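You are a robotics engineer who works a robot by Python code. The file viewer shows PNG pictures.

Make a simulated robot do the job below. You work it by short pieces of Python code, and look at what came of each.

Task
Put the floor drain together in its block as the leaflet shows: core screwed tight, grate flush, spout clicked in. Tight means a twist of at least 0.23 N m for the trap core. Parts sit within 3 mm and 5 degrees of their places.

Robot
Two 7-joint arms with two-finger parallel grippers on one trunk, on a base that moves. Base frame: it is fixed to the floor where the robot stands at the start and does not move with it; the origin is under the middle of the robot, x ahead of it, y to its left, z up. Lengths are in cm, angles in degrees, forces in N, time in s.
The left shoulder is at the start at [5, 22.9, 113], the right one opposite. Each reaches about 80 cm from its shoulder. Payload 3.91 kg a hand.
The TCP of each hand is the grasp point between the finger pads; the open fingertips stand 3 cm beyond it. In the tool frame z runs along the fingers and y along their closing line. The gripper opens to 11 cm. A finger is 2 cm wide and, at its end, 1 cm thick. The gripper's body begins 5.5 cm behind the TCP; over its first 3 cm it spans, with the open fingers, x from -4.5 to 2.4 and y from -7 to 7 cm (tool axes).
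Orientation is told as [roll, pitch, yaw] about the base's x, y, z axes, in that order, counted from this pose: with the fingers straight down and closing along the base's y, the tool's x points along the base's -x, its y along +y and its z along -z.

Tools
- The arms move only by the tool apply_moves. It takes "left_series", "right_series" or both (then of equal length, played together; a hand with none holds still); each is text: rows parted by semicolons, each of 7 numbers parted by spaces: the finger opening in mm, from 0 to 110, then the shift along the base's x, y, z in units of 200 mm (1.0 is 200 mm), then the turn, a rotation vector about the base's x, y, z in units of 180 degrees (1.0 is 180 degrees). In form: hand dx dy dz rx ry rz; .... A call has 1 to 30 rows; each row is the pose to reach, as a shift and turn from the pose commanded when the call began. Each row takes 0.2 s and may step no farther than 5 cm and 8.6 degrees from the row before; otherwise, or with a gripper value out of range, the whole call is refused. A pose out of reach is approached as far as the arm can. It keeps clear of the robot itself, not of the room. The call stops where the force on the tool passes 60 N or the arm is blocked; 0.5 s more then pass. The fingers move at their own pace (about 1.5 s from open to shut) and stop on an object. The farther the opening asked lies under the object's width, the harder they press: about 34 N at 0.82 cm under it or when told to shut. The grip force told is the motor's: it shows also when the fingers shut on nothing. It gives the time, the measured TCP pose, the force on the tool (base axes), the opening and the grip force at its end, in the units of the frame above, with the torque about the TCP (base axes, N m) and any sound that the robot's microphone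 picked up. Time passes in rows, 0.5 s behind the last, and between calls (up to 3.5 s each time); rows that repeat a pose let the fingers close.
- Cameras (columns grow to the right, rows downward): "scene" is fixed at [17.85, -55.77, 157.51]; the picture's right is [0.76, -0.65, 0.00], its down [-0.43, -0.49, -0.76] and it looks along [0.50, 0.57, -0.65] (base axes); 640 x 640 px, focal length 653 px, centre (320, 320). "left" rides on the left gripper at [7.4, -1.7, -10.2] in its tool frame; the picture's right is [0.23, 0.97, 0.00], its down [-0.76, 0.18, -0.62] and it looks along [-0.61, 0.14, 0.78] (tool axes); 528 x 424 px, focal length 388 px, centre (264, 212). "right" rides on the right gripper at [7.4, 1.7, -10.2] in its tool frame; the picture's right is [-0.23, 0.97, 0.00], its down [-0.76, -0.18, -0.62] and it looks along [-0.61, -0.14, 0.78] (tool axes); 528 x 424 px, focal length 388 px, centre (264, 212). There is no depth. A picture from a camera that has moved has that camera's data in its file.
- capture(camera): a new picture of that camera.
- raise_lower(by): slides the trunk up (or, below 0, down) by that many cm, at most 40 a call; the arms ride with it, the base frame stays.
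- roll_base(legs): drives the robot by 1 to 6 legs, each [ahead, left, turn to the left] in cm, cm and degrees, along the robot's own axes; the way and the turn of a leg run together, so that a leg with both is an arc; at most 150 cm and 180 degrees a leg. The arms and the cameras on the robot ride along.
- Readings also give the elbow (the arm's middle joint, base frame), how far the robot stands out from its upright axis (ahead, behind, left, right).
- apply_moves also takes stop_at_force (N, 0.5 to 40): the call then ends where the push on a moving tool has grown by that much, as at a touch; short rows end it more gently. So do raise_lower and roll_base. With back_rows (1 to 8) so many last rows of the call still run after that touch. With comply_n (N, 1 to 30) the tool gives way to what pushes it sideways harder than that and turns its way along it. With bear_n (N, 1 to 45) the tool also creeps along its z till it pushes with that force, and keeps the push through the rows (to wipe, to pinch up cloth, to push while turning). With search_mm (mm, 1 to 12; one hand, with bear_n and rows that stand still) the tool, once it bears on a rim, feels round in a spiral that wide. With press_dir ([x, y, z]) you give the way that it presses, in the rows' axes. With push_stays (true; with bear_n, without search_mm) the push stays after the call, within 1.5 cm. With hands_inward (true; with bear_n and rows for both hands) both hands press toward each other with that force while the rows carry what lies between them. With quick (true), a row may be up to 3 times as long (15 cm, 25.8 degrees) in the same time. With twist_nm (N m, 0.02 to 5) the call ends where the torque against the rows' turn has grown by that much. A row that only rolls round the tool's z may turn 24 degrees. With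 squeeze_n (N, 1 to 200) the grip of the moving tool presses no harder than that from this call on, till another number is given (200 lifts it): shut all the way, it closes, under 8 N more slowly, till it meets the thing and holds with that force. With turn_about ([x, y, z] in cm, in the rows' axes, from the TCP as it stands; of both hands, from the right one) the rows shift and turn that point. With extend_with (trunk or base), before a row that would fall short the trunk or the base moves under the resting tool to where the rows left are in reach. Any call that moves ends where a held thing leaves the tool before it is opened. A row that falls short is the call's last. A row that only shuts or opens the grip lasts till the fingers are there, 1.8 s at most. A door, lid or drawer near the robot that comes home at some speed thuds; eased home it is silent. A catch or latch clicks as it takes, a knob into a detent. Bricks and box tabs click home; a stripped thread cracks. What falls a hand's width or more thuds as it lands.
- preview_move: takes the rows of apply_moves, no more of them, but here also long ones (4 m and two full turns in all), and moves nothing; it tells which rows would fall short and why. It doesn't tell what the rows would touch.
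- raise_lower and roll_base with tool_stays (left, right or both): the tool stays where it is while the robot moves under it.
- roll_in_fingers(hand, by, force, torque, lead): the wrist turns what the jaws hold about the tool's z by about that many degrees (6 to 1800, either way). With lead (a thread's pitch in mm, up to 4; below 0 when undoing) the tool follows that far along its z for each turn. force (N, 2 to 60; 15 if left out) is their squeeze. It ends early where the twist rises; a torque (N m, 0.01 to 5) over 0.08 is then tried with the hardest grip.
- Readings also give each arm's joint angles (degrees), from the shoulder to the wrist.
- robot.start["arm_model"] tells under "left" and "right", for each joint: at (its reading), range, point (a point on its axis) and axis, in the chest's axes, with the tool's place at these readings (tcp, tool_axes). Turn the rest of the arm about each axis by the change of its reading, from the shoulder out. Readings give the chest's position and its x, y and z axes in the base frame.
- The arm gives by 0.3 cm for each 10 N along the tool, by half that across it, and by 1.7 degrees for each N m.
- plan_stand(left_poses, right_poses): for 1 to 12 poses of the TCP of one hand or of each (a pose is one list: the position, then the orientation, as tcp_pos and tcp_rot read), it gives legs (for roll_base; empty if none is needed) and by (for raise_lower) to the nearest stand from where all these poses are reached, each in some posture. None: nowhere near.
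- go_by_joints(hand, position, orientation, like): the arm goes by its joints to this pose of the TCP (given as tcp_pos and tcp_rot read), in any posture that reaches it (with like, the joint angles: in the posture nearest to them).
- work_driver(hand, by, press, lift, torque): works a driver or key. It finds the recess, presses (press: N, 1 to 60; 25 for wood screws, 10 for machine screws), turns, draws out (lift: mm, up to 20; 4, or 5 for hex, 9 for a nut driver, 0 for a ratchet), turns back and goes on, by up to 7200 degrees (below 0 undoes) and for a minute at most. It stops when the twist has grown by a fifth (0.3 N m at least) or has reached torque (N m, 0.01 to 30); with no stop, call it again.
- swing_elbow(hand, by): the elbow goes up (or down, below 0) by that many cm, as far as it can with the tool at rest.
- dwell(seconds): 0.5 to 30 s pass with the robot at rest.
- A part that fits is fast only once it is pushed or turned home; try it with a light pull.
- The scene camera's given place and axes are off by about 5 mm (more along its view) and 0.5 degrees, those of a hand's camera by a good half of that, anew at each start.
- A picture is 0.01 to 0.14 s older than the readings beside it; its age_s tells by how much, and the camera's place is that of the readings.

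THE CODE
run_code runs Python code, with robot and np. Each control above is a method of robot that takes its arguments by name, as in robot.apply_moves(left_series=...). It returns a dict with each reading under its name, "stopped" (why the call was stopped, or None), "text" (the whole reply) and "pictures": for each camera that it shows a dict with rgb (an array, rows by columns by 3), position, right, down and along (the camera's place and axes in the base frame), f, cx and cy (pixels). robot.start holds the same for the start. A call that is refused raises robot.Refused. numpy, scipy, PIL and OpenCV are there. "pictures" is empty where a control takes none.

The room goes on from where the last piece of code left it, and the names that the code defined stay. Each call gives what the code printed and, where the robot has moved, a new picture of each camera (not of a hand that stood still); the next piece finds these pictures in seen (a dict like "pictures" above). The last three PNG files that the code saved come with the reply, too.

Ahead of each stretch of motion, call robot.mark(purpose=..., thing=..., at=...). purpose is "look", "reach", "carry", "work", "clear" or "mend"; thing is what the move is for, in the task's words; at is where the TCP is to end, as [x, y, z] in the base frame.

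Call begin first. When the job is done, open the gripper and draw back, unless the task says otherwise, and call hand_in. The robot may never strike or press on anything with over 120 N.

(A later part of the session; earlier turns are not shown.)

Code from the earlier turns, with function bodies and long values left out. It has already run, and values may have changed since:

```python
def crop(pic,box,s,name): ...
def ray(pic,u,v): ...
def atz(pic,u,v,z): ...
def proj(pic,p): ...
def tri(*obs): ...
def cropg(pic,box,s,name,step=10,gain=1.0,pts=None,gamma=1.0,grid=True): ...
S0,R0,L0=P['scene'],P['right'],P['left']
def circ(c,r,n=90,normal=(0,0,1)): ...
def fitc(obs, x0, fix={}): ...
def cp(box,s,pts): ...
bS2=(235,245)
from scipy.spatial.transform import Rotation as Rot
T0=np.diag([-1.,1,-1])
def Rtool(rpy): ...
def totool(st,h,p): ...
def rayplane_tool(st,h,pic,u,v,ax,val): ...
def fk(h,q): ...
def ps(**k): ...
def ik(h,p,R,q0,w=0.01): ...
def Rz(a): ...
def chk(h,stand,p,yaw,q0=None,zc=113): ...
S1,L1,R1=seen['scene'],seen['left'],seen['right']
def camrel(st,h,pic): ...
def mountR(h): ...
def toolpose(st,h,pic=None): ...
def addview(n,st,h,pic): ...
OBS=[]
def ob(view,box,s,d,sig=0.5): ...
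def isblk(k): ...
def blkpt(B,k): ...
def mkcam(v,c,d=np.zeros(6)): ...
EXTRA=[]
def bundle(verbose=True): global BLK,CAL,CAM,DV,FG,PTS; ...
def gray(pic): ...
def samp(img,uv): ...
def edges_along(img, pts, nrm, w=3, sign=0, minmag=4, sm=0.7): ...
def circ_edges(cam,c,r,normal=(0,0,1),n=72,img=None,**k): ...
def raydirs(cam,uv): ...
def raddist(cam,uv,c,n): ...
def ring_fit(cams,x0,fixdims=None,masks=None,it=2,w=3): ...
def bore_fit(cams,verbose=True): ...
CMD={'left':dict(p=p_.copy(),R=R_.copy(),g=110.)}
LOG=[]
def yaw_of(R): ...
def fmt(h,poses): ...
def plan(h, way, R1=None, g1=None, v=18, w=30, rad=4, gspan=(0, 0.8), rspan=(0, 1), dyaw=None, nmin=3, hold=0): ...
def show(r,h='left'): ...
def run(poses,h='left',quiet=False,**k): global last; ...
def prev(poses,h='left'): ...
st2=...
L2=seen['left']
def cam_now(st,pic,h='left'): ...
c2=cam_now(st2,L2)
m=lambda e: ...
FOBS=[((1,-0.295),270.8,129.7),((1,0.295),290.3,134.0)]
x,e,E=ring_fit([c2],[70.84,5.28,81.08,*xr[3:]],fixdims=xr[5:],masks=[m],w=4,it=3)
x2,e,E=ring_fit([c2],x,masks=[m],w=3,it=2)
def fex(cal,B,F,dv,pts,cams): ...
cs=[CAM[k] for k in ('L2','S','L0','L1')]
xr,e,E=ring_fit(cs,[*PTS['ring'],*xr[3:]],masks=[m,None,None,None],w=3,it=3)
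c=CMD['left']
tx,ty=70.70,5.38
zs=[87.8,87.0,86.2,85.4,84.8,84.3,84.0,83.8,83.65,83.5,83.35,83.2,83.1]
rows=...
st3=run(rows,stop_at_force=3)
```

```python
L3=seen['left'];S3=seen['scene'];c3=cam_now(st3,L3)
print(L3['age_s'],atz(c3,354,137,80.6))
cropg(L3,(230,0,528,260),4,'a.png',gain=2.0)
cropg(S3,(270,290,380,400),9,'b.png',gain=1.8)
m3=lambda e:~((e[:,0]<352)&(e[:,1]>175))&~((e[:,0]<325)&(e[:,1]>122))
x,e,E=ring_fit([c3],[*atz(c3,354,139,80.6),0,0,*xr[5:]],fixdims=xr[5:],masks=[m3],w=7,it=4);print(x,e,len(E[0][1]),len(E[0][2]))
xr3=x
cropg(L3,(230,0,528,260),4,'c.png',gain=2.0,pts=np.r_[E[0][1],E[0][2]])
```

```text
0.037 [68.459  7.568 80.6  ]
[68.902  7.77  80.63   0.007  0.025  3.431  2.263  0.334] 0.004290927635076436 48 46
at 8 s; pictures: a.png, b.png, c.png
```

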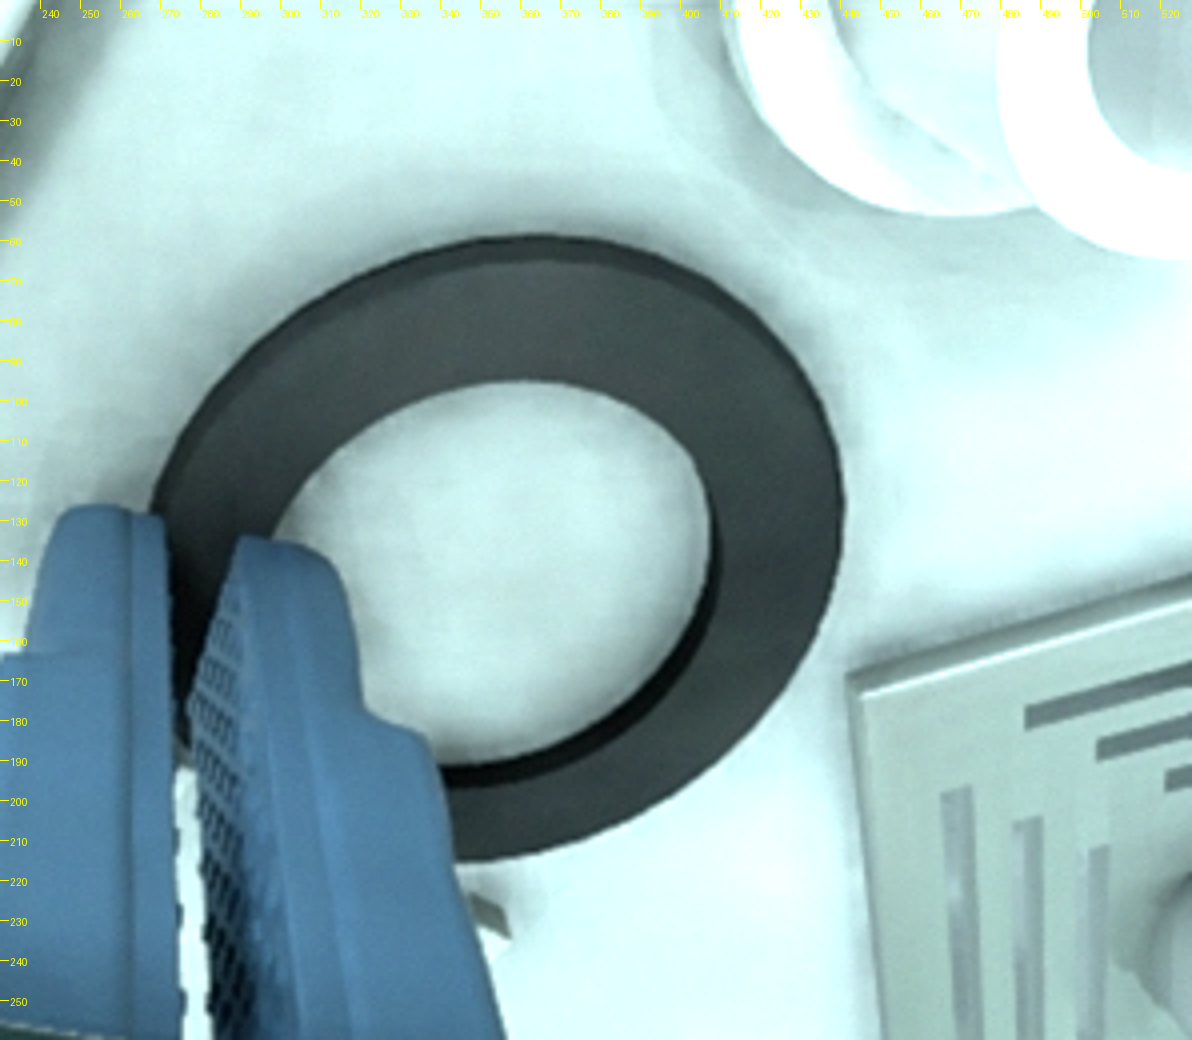

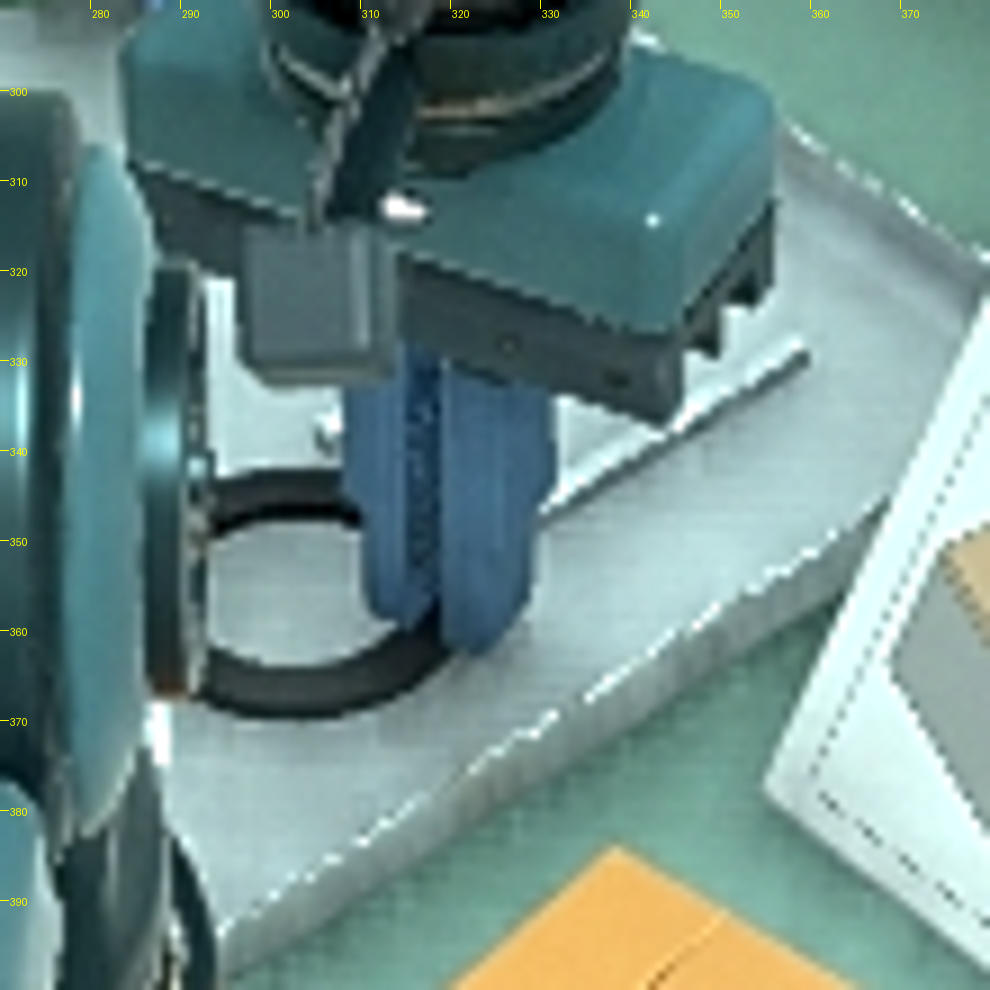

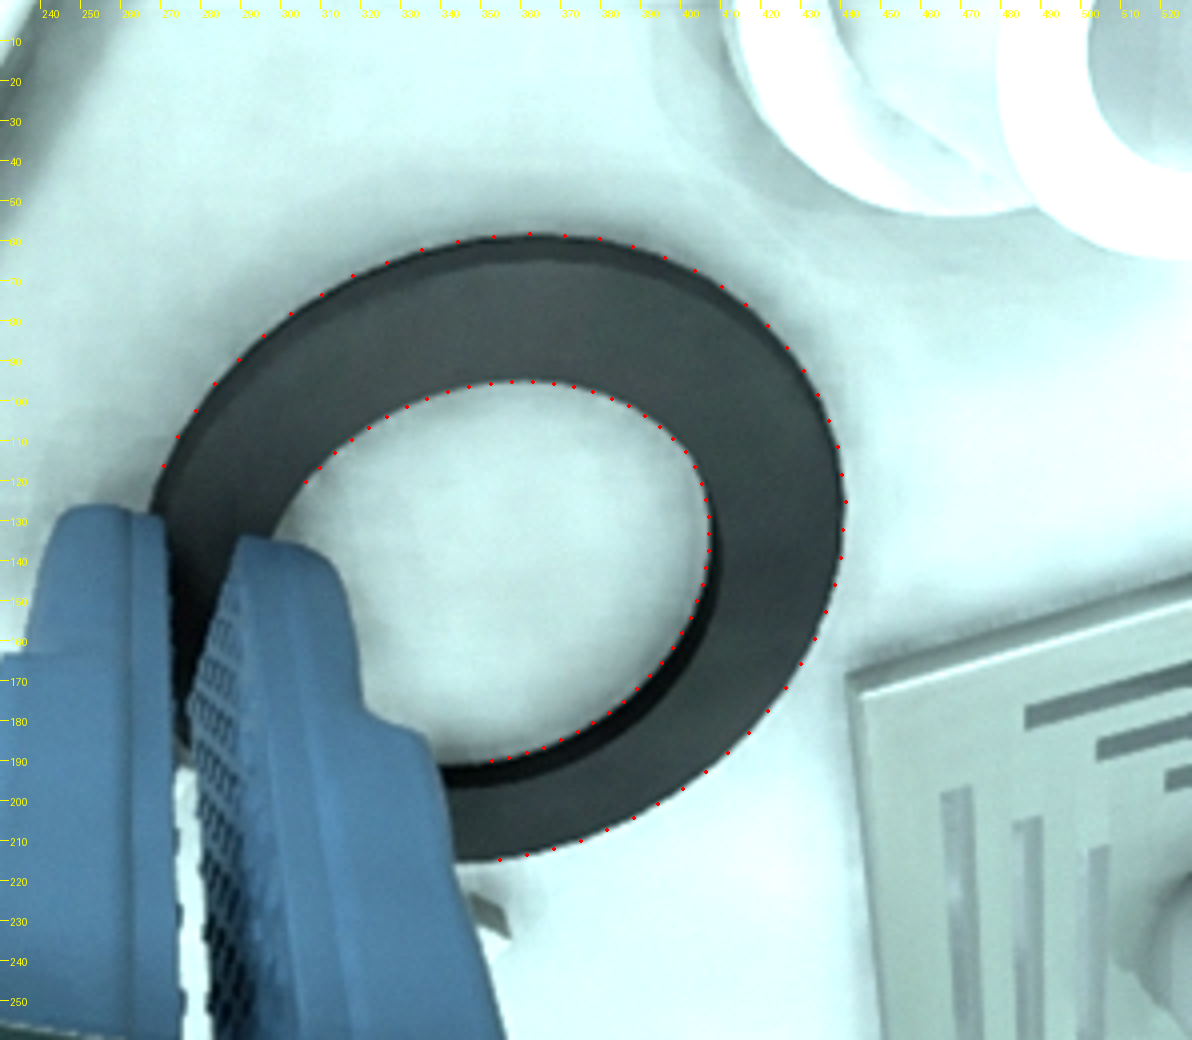

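```python
def run(poses,h='left',quiet=False,**k):
    global last
    c0=dict(CMD[h])
    r=robot.apply_moves(**{h+'_series':fmt(h,poses)},**k);last=r
    p,R=toolpose(r,h)
    if r['stopped'] is None and 'bear_n' not in k and 'comply_n' not in k:
        CMD[h].update(p=np.array(poses[-1][0],float),R=poses[-1][1],g=poses[-1][2])
    else:
        # nearest point on the rows' line
        seq=[(c0['p'],c0['R'],c0['g'])]+list(poses);best=None
        for a,b in zip(seq[:-1],seq[1:]):
            rv=Rot.from_matrix(b[1]@a[1].T).as_rotvec()
            for t in np.linspace(0,1,21):
                pp=np.array(a[0])*(1-t)+np.array(b[0])*t;RR=Rot.from_rotvec(rv*t).as_matrix()@a[1]
                d=np.linalg.norm(pp-p)+5*Rot.from_matrix(RR@R.T).magnitude()
                if best is None or d<best[0]: best=(d,pp,RR,b[2])
        CMD[h].update(p=best[1].copy(),R=best[2],g=best[3])
        if 'bear_n' in k or 'comply_n' in k or best[0]>0.4: CMD[h]['p']=p.copy()
    LOG.append((r,h,dict(CMD[h])))
    if not quiet:
        show(r,h);print('  cmd',CMD[h]['p'].round(2),yaw_of(CMD[h]['R']).round(2))
    return r
p3,R3=toolpose(st3,'left',L3);print(p3)
CMD['left'].update(p=np.array([70.70,5.38,p3[2]]),R=Rtool([0,0,21]),g=6.)
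tg=CMD['left']['p'][:2]+xr3[:2]-p3[:2];print(tg)
robot.mark(purpose='mend',thing='seal ring',at=[float(tg[0]),float(tg[1]),83.5])
rows=plan('left',[[70.7,5.38,84.9],[*tg,84.9],[*tg,84.1]],v=4,rad=0.7)
rows+=[(np.array([*tg,z]),CMD['left']['R'],6) for z in (83.9,83.72,83.58,83.45,83.33,83.2,83.1)]
st4=run(rows,stop_at_force=3)
```

```text
[70.666  5.325 83.905]
[68.936  7.825]
t 11.6 stopped: stopped in row 15 (left hand): the force on the tool changed by as much as was asked; the commanded pose now lies on the row's line, as far along as the tool got {'tcp_pos': [68.98, 7.64, 83.4], 'tcp_rot': [-0.1, -0.2, 20.8], 'wrist_force': [-0.6, -0.3, 0.7], 'ft_torque': [-0.04, 0.01, 0.0], 'gripper_width': 0.59, 'finger_force': 0.1, 'joint angles': [83.4, 52.2, -99.8, 80.3, -91.6, 74.3, -100.6]}
  > left joints allow a turn about the tool's z of: [70.0, -270.0]
  > stopped in row 15 (left hand): the force on the tool changed by as much as was asked; the commanded pose now lies on the row's line, as far along as the tool got
  cmd [68.94  7.83 83.4 ] [ 0.  0. 21.]
at 12 s; pictures: scene, left
```

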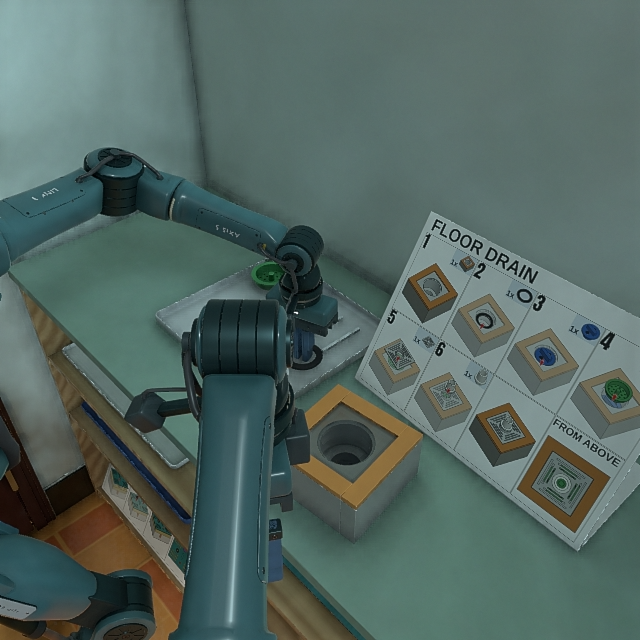

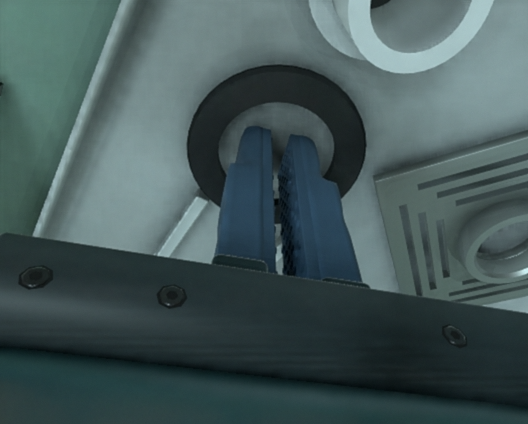

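```python
L4=seen['left']
robot.mark(purpose='reach',thing='seal ring',at=[68.9,7.8,83.4])
c=CMD['left']
st5=run([(c['p'],c['R'],g) for g in (13,19,26,26)])
```

```text
t 12.9 stopped: None {'tcp_pos': [68.97, 7.66, 83.41], 'tcp_rot': [-0.1, -0.2, 20.8], 'wrist_force': [0.3, 1.6, 0.5], 'ft_torque': [0.0, -0.02, 0.0], 'gripper_width': 2.2, 'finger_force': 0.1, 'joint angles': [83.4, 52.2, -99.8, 80.4, -91.6, 74.3, -100.6]}
  > left joints allow a turn about the tool's z of: [70.0, -270.0]
  cmd [68.94  7.83 83.4 ] [ 0.  0. 21.]
at 13 s; pictures: scene, left
```

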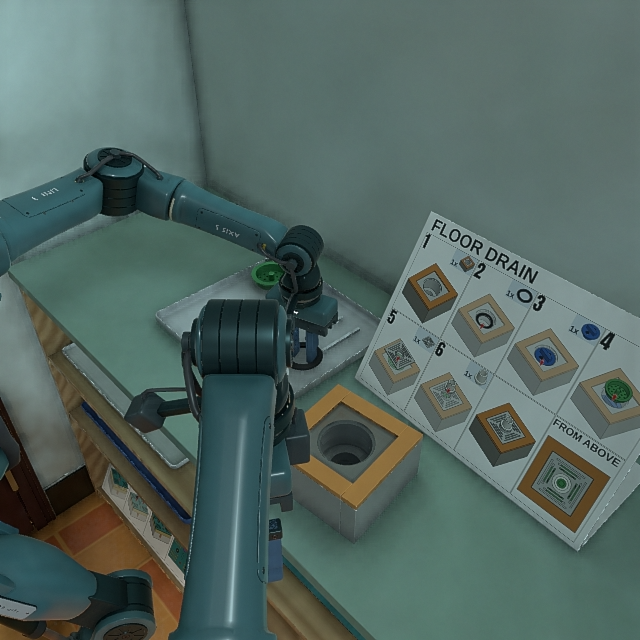

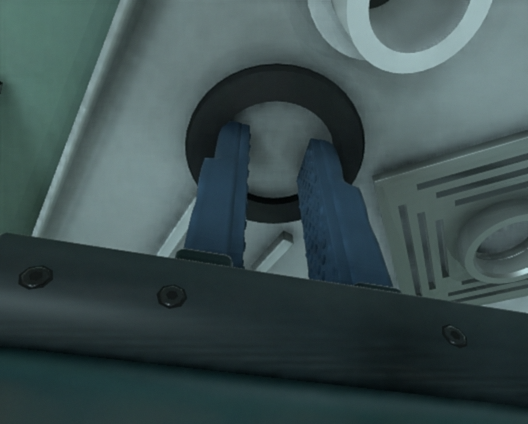

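```python
L5=seen['left']
robot.mark(purpose='carry',thing='seal ring',at=[57.5,-15.3,86.1])
c=CMD['left']
st6=run(plan('left',[c['p']+[0,0,3.5]],v=6))
```

```text
t 14.1 stopped: None {'tcp_pos': [68.89, 7.78, 86.94], 'tcp_rot': [-0.1, -0.2, 20.8], 'wrist_force': [0.3, -0.4, -0.3], 'ft_torque': [0.07, -0.01, 0.0], 'gripper_width': 2.2, 'finger_force': 0.1, 'joint angles': [86.7, 53.5, -98.3, 82.5, -90.6, 78.6, -100.1]}
  > left joints allow a turn about the tool's z of: [70.0, -270.0]
  cmd [68.94  7.83 86.9 ] [ 0.  0. 21.]
at 14 s; pictures: scene, left
```

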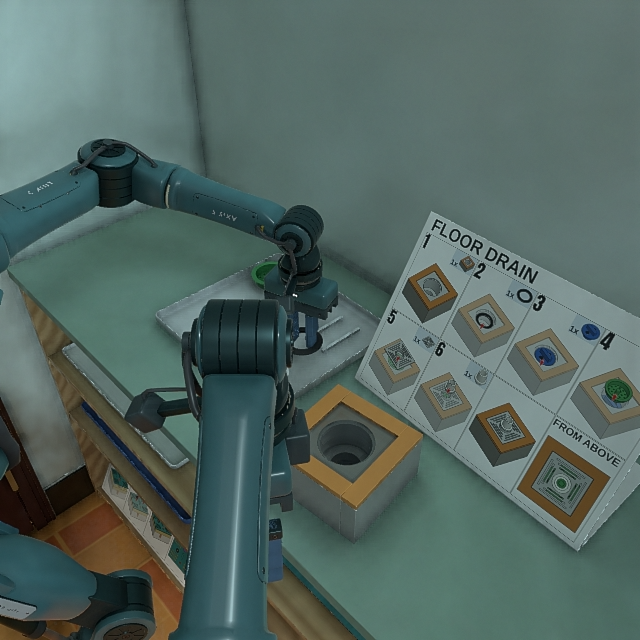

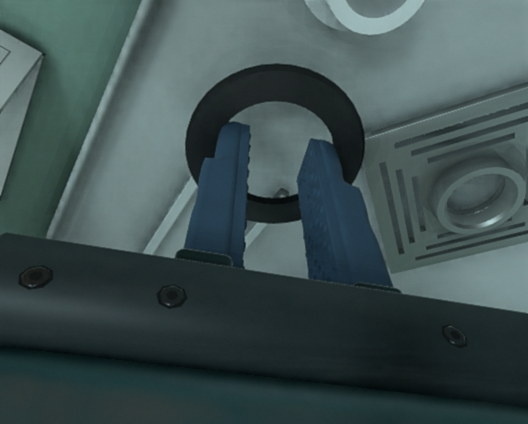

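```python
L6=seen['left']
ctool=lambda pic,h='left': mkcam(dict(h=h,pic=pic,p=np.zeros(3),R=T0),CAL[h])  # hand frame, z up, yaw 0
mh=lambda e:~((e[:,0]>196)&(e[:,0]<252)&(e[:,1]>118+np.maximum(0,(222-e[:,0])*1.5)))&~((e[:,0]>294)&(e[:,0]<372)&(e[:,1]>134+np.maximum(0,(e[:,0]-335)*2.0)))
for L in (L5,L6):
    x,e,E=ring_fit([ctool(L)],[0,0,-2.85,0,0,*xr[5:]],fixdims=xr[5:],masks=[mh],w=4,it=3);print(x,e)
c=CMD['left']
rows=plan('left',[[68.9,7.8,95],[57.48,-15.31,96],[57.48,-15.31,93.5]],v=15,rad=5)
st7=run(rows)
```

```text
[-0.08  -0.009 -2.838  0.02   0.004  3.432  2.261  0.333] 0.006127245229765155
[-0.077 -0.008 -2.838  0.019  0.003  3.431  2.265  0.333] 0.005570428860617316
t 17.4 stopped: None {'tcp_pos': [57.54, -15.44, 93.42], 'tcp_rot': [-0.1, -0.2, 20.8], 'wrist_force': [-1.1, -0.1, -0.1], 'ft_torque': [-0.05, 0.02, 0.0], 'gripper_width': 2.2, 'finger_force': 0.0, 'joint angles': [92.7, 20.5, -95.4, 76.4, -86.6, 86.1, -73.6]}
  > left joints allow a turn about the tool's z of: [90.0, -240.0]
  cmd [ 57.48 -15.31  93.5 ] [ 0.  0. 21.]
at 17 s; pictures: scene, left
```

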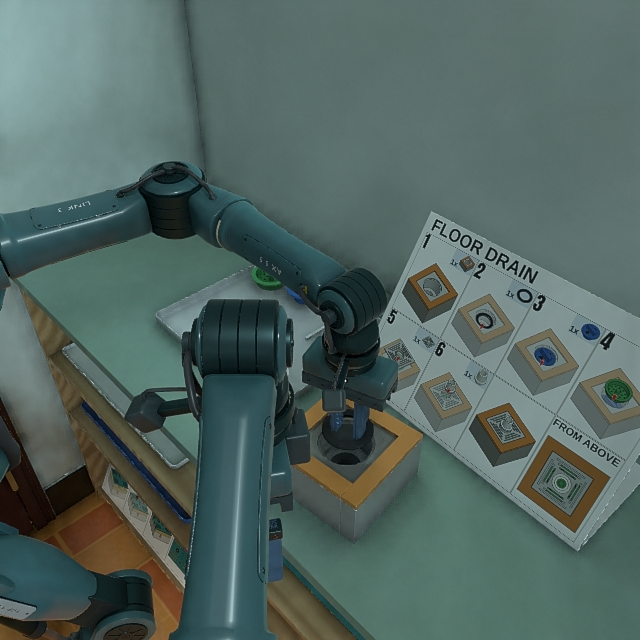

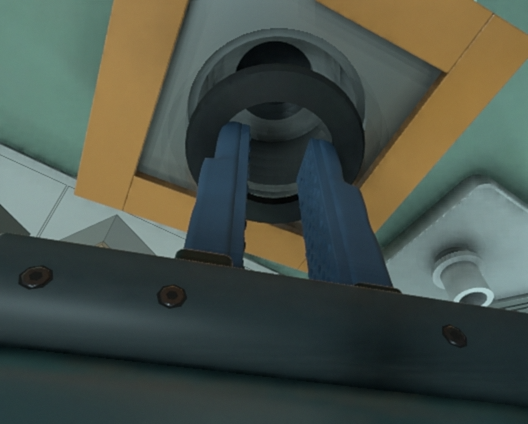

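```python
L7=seen['left'];S7=seen['scene'];c7=cam_now(st7,L7)
pp=[proj(c7,blkpt(BLK,k)) for k in ('i1','i2','i4','o2','o4')];print(np.array(pp))
cropg(L7,(60,0,300,230),5,'a.png',gain=1.8,pts=np.r_[pp,proj(c7,circ([57.48,-15.31,87.46],3.567,40)),proj(c7,circ([57.48,-15.31,82.9],2.15,30))])
cropg(L7,(290,0,528,230),5,'b.png',gain=1.8,pts=np.r_[pp,proj(c7,circ([57.48,-15.31,87.46],3.567,40))])
cropg(L7,(400,200,528,330),8,'c.png',gain=1.5)
```

```text
[[319.451 241.083]
 [134.595 174.627]
 [448.832  71.915]
 [ 74.162 194.38 ]
 [543.689  40.91 ]]
at 17 s; pictures: a.png, b.png, c.png
```

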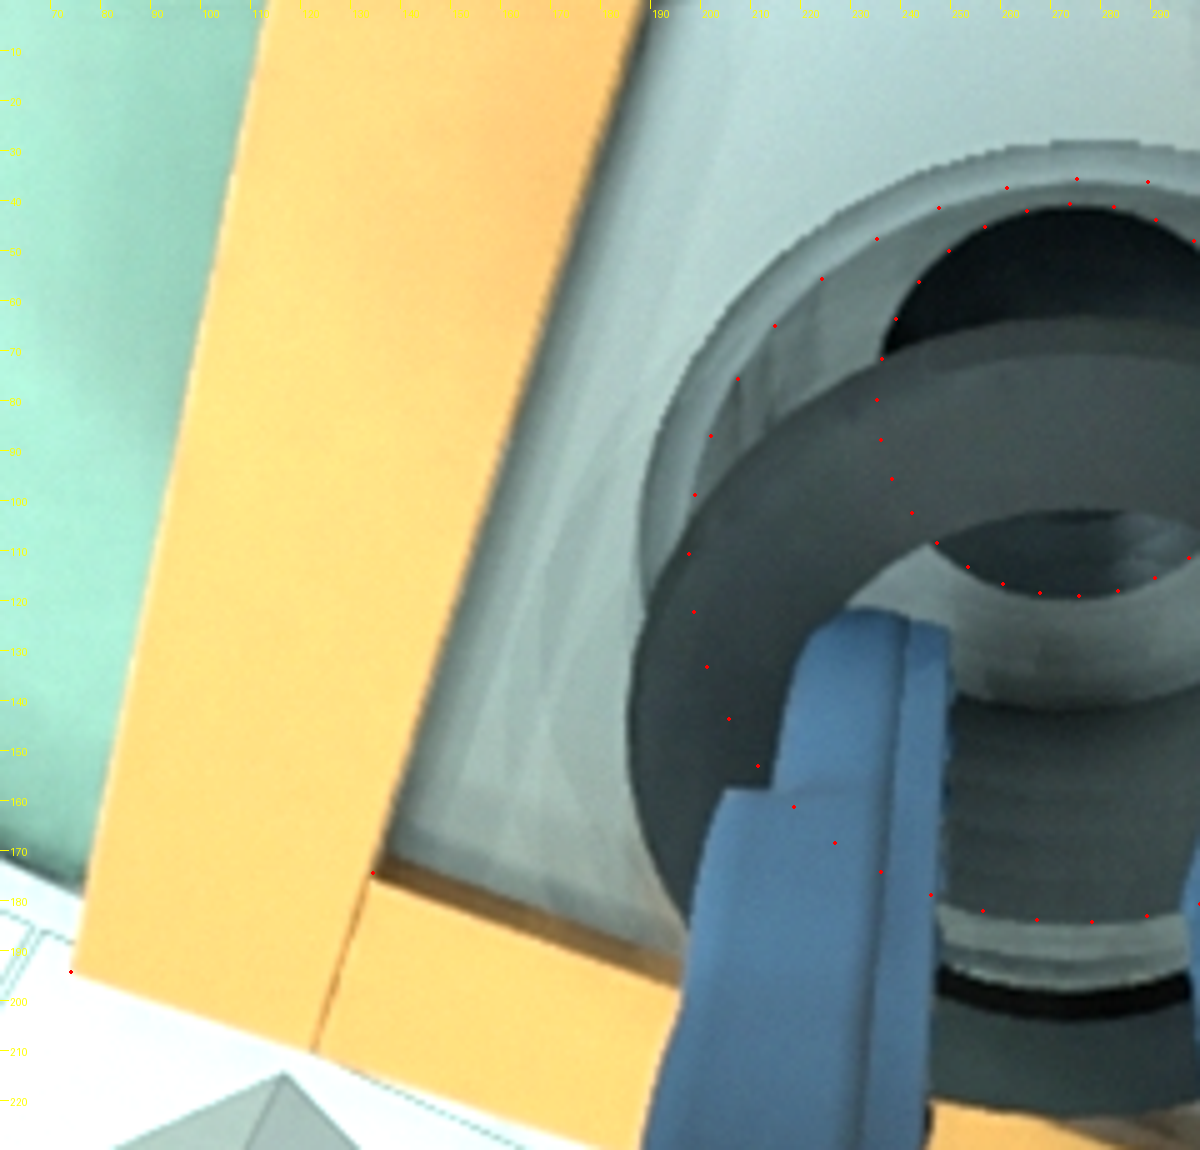

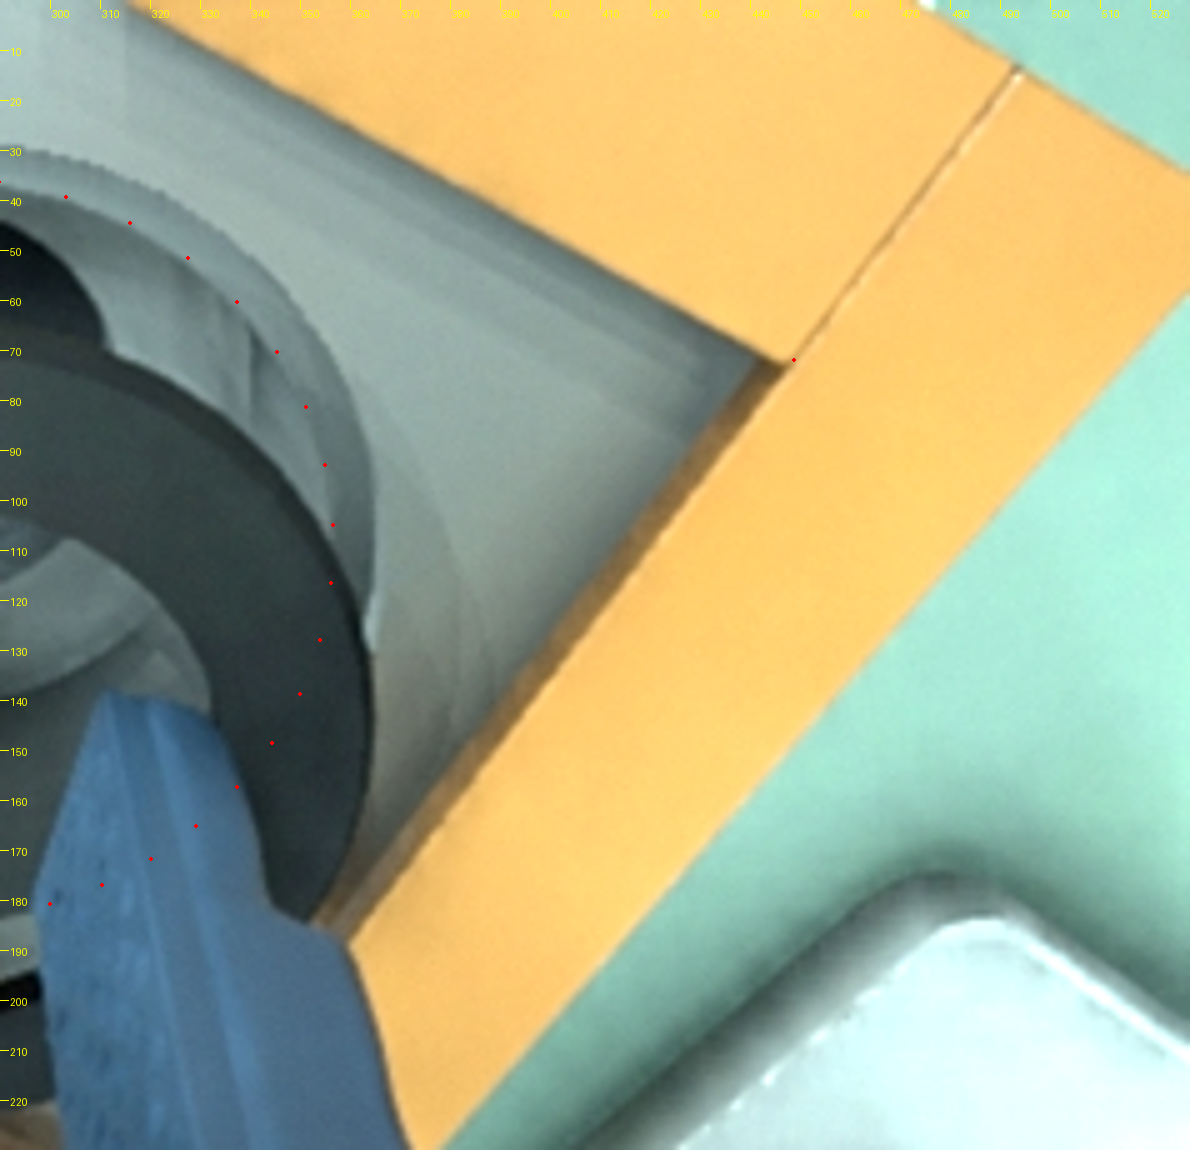

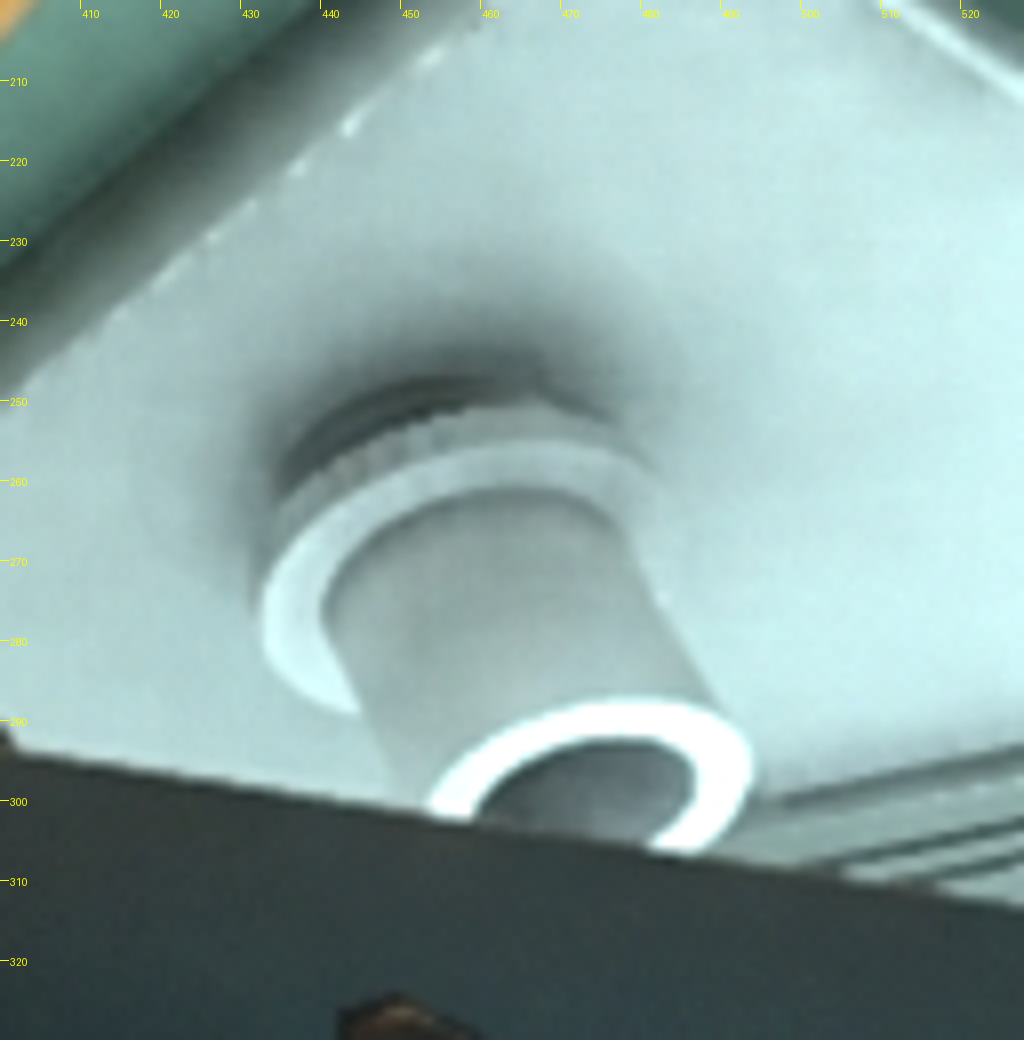

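```python
p7,R7=toolpose(st7,'left',L7)
e1,_=circ_edges(c7,[57.48,-15.31,87.46],3.567,n=120,sign=1,w=3,minmag=5)
e1=e1[(e1[:,1]<70)|((e1[:,0]>252)&(e1[:,0]<295))]
e2,_=circ_edges(c7,[57.48,-15.31,82.9],2.15,n=120,sign=1,w=3,minmag=8);e2=e2[(e2[:,1]<62)|((e2[:,1]>112)&(e2[:,0]>250)&(e2[:,0]<298))]
print(fitc([(c7,e1)],[57.5,-15.3,87.46,3.567],{2:87.46}),fitc([(c7,e2)],[57.5,-15.3,82.9,2.15],{2:82.9}))
x,e,E=ring_fit([c7],[*p7[:2],p7[2]-2.84,0,0,*xr[5:]],fixdims=xr[5:],masks=[lambda e:mh(e)&((e[:,1]>112)|(e[:,1]<66))],w=3,it=2);print('ring now',x,e)
bc=fitc([(c7,e1)],[57.5,-15.3,87.46,3.567],{2:87.46})[0]
ringc=p7+R7@T0@np.array([-0.078,-0.008,-2.84]);print(p7,ringc)
sh=bc[:2]-ringc[:2];print('shift',sh)
```

```text
(array([ 57.53, -15.32,  87.46,   3.58]), np.float64(0.007)) (array([ 57.53, -15.32,  82.9 ,   2.17]), np.float64(0.004))
ring now [ 57.542 -15.471  90.637   0.019   0.008   3.429   2.267   0.332] 0.005474624323996924
[ 57.607 -15.428  93.456] [ 57.545 -15.467  90.616]
shift [-0.015  0.147]
at 17 s; pictures: none, as the robot has not moved
```

```python
c=CMD['left'];bxy=c['p'][:2]+sh;print(bxy)
zs=[93.0,92.3,91.6,91.1,90.75,90.45,90.1,89.6,89.0,88.4,87.8,87.2,86.75,86.45,86.25,86.1,85.95,85.8,85.65,85.5]
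rows=[(np.array([*(c['p'][:2]+sh*min(1,(i+1)/2)),z]),c['R'],26) for i,z in enumerate(zs)]
st8=run(rows,stop_at_force=3)
```

```text
[ 57.465 -15.163]
t 22.1 stopped: stopped in row 20 (left hand): the force on the tool changed by as much as was asked; the commanded pose now lies on the row's line, as far along as the tool got {'tcp_pos': [57.5, -15.24, 85.94], 'tcp_rot': [-0.1, -0.2, 20.8], 'wrist_force': [0.0, 0.4, 0.1], 'ft_torque': [0.0, 0.02, -0.01], 'gripper_width': 2.19, 'finger_force': 0.0, 'joint angles': [85.8, 19.7, -98.5, 74.6, -91.4, 79.3, -74.0]}
  > left joints allow a turn about the tool's z of: [90.0, -240.0]
  > stopped in row 20 (left hand): the force on the tool changed by as much as was asked; the commanded pose now lies on the row's line, as far along as the tool got
  cmd [ 57.47 -15.16  85.94] [ 0.  0. 21.]
at 22 s; pictures: scene, left
```

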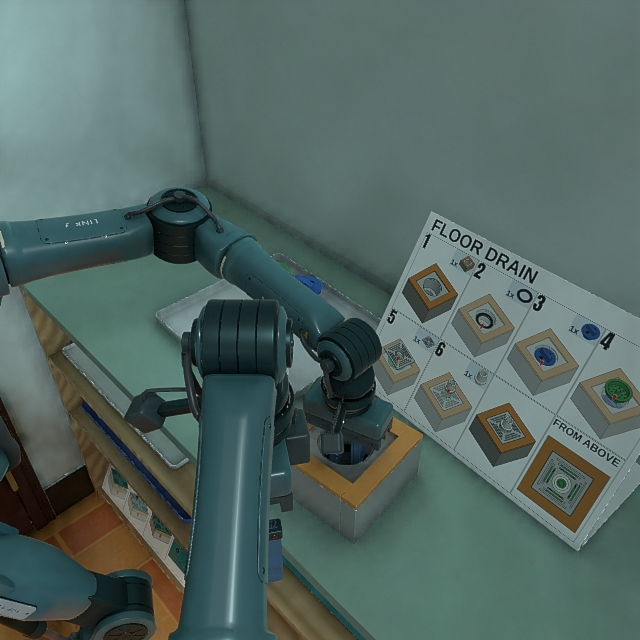

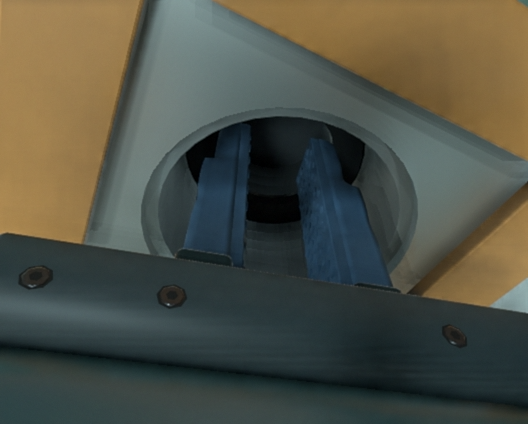

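```python
L8=seen['left']
CS,CL1=CAM['S'],CAM['L1']
core=[(CS,cp(bS2,8,[(408,335),(700,332),(555,247),(660,275),(440,287)])),(CL1,cp((325,40),6,[(1133,925),(1100,1000),(1000,1075),(820,980),(880,880),(1010,840),(1100,868)]))]
print('flange',fitc(core,[79,20,83.4,3.4]),fitc(core,[79,20,83.4,3.4],{2:83.38}))
print('bottom',fitc([(CS,cp(bS2,8,[(472,425),(555,479),(640,425),(500,462),(610,462)]))],[79,20,82,2],{2:80.4}))
for z in (84.4,84.8,85.2):
    print(z,[atz(CS,235+x/8,245+y/8,z).round(2)[:2] for x,y in [(478,255),(515,235),(625,305),(592,322)]],[atz(CL1,325+x/6,40+y/6,z).round(2)[:2] for x,y in [(895,1012),(1095,968),(1098,995)]])
print('bar foot',[atz(CL1,325+x/6,40+y/6,83.38).round(2)[:2] for x,y in [(878,987),(1078,935)]])
bas=[(CS,cp(bS2,8,[(130,228),(448,220),(292,131),(175,160),(405,160)]))]
for z in (82.5,83,83.5): print('basket rim',fitc(bas,[77,27,82,3.9],{2:z}))
cropg(L1,(440,160,528,240),12,'a.png',gain=1.6,step=5)
cropg(S0,(245,255,330,310),13,'b.png',gain=1.8,step=5)
```

```text
flange (array([79.55, 19.93, 83.21,  3.44]), np.float64(0.117)) (array([79.41, 19.82, 83.38,  3.43]), np.float64(0.121))
bottom (array([79.63, 20.05, 80.4 ,  2.  ]), np.float64(0.052))
84.4 [array([79.21, 22.32]), array([80.39, 22.36]), array([80.55, 18.52]), array([79.54, 18.53])] [array([79.2 , 17.92]), array([79.18, 22.01]), array([79.99, 22.14])]
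84.8 [array([78.87, 21.9 ]), array([80.04, 21.93]), array([80.2 , 18.11]), array([79.2 , 18.12])] [array([78.82, 17.75]), array([78.79, 21.8 ]), array([79.59, 21.92])]
85.2 [array([78.54, 21.47]), array([79.7 , 21.51]), array([79.86, 17.71]), array([78.86, 17.72])] [array([78.43, 17.58]), array([78.41, 21.58]), array([79.2 , 21.71])]
bar foot [array([79.32, 17.98]), array([79.07, 22.12])]
basket rim (array([78.15, 28.48, 82.5 ,  3.9 ]), np.float64(0.052))
basket rim (array([77.75, 27.92, 83.  ,  3.87]), np.float64(0.052))
basket rim (array([77.34, 27.36, 83.5 ,  3.85]), np.float64(0.051))
at 22 s; pictures: a.png, b.png
```

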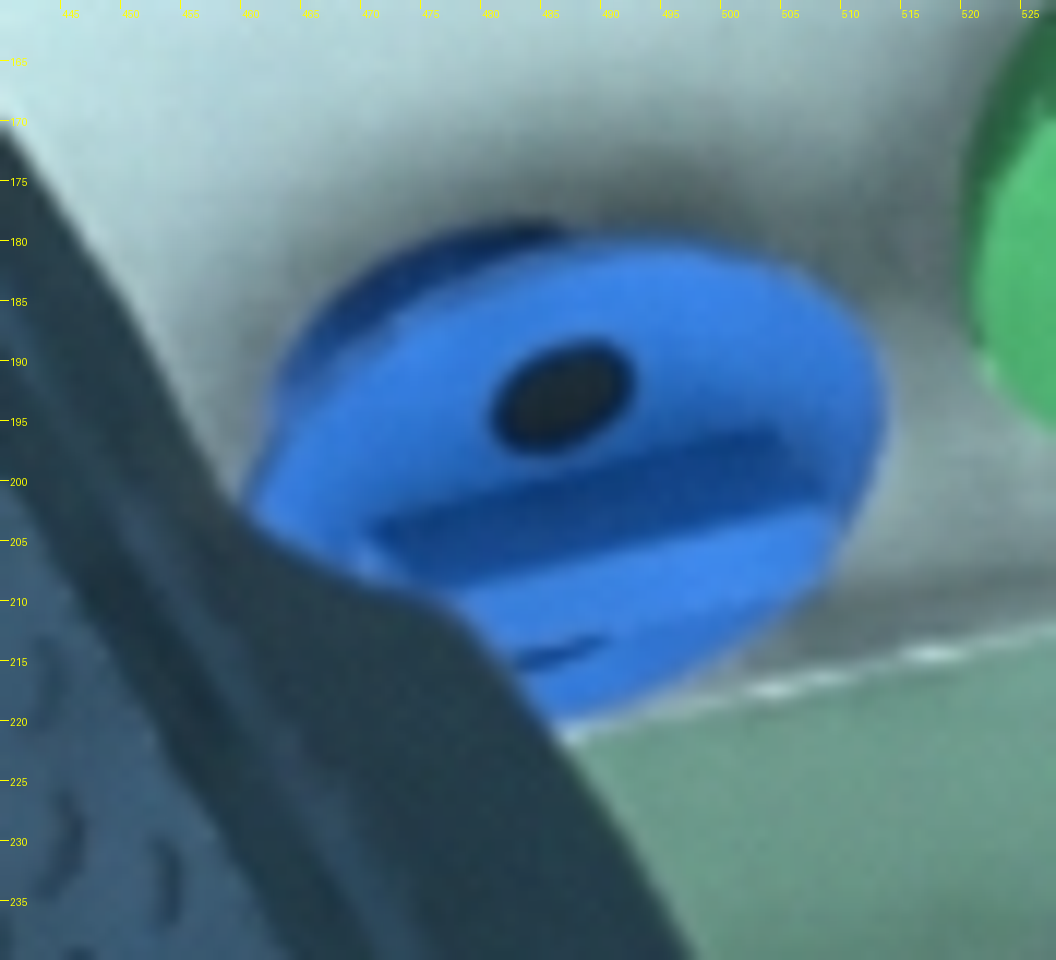

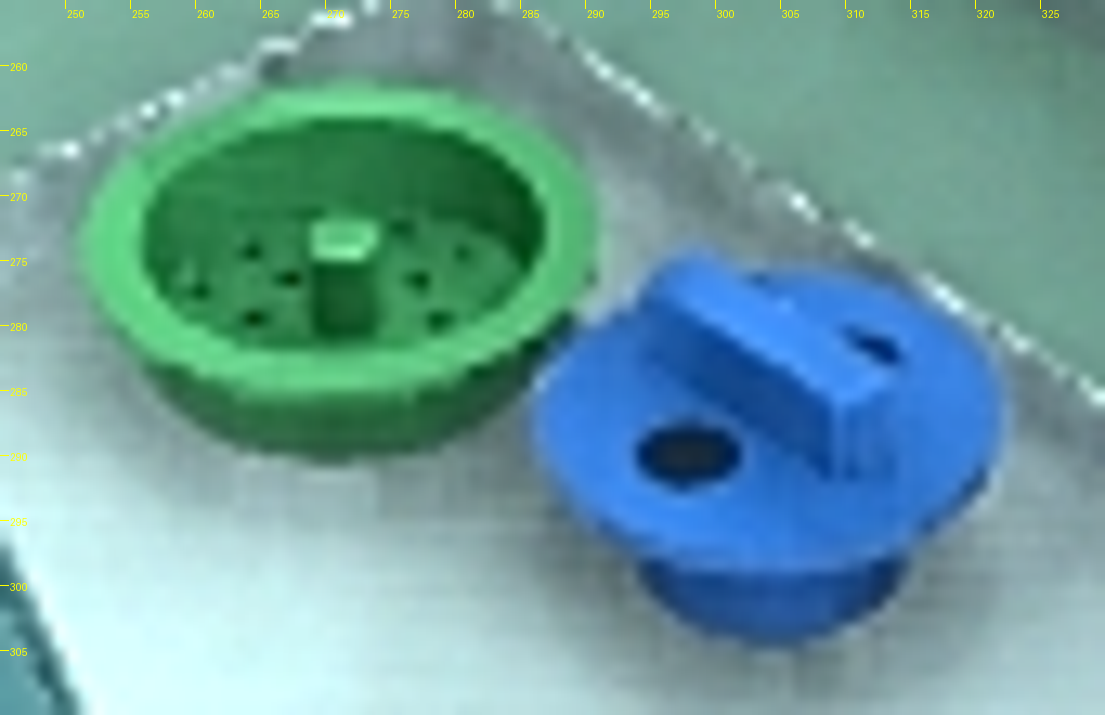

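```python
c=CMD['left']
rel=[(c['p'],c['R'],g) for g in (14,10,10)]
sv=dict(c);c['g']=10.
go=plan('left',[[*bxy,97],[79.6,20.05,97.5],[79.6,20.05,91.3]],Rtool([0,0,93]),32,v=21,w=38,rad=5,gspan=(0.35,0.8),rspan=(0.15,0.95))
c.update(sv)
prev(rel+go)
robot.mark(purpose='clear',thing='seal ring',at=[57.5,-15.2,86])
run(rel[:2],quiet=True);print(last['left_gripper_width'])
robot.mark(purpose='reach',thing='trap core',at=[79.6,20.05,86.5])
st9=run(go)
```

```text
21 rows; every row is in reach
0.97
t 27.5 stopped: None {'tcp_pos': [79.76, 19.92, 91.34], 'tcp_rot': [-0.1, -0.1, 92.9], 'wrist_force': [0.0, -0.3, 0.2], 'ft_torque': [0.0, 0.01, 0.01], 'gripper_width': 3.18, 'finger_force': 0.0, 'joint angles': [89.2, 53.2, -94.7, 50.7, -87.2, 85.6, -59.8]}
  > left joints allow a turn about the tool's z of: [110.0, -230.0]
  cmd [79.6  20.05 91.3 ] [ 0.  0. 93.]
at 27 s; pictures: scene, left
```

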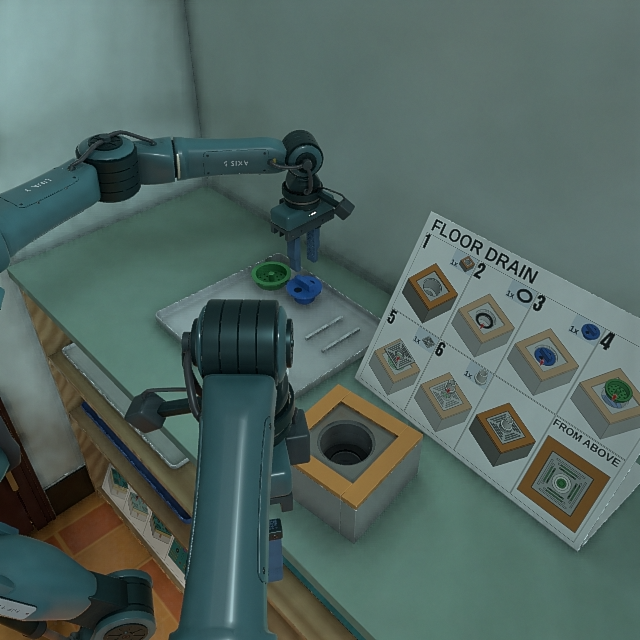

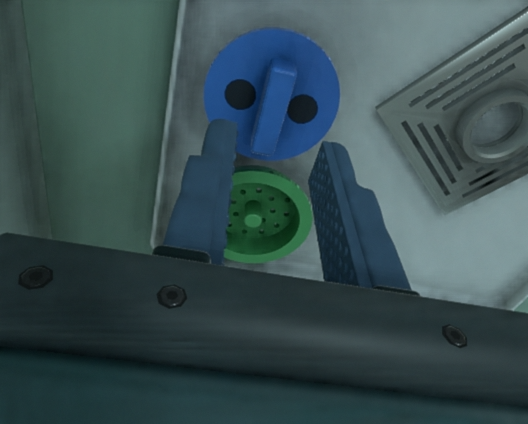

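```python
L9=seen['left'];S9=seen['scene'];c9=cam_now(st9,L9)
sc=lambda pic: mkcam(dict(h='scene',pic=pic),CAL['scene'])
cropg(L9,(190,15,355,180),7,'a.png',gain=1.8)
cropg(L9,(210,155,330,275),9,'b.png',gain=1.8)
cropg(S9,(310,410,385,475),14,'c.png',gain=3,step=5,pts=np.r_[proj(sc(S9),circ([57.5,-15.31,83.23],3.43,40)),proj(sc(S9),circ([57.5,-15.31,83.23],2.27,40))])
```

```text
at 27 s; pictures: a.png, b.png, c.png
```

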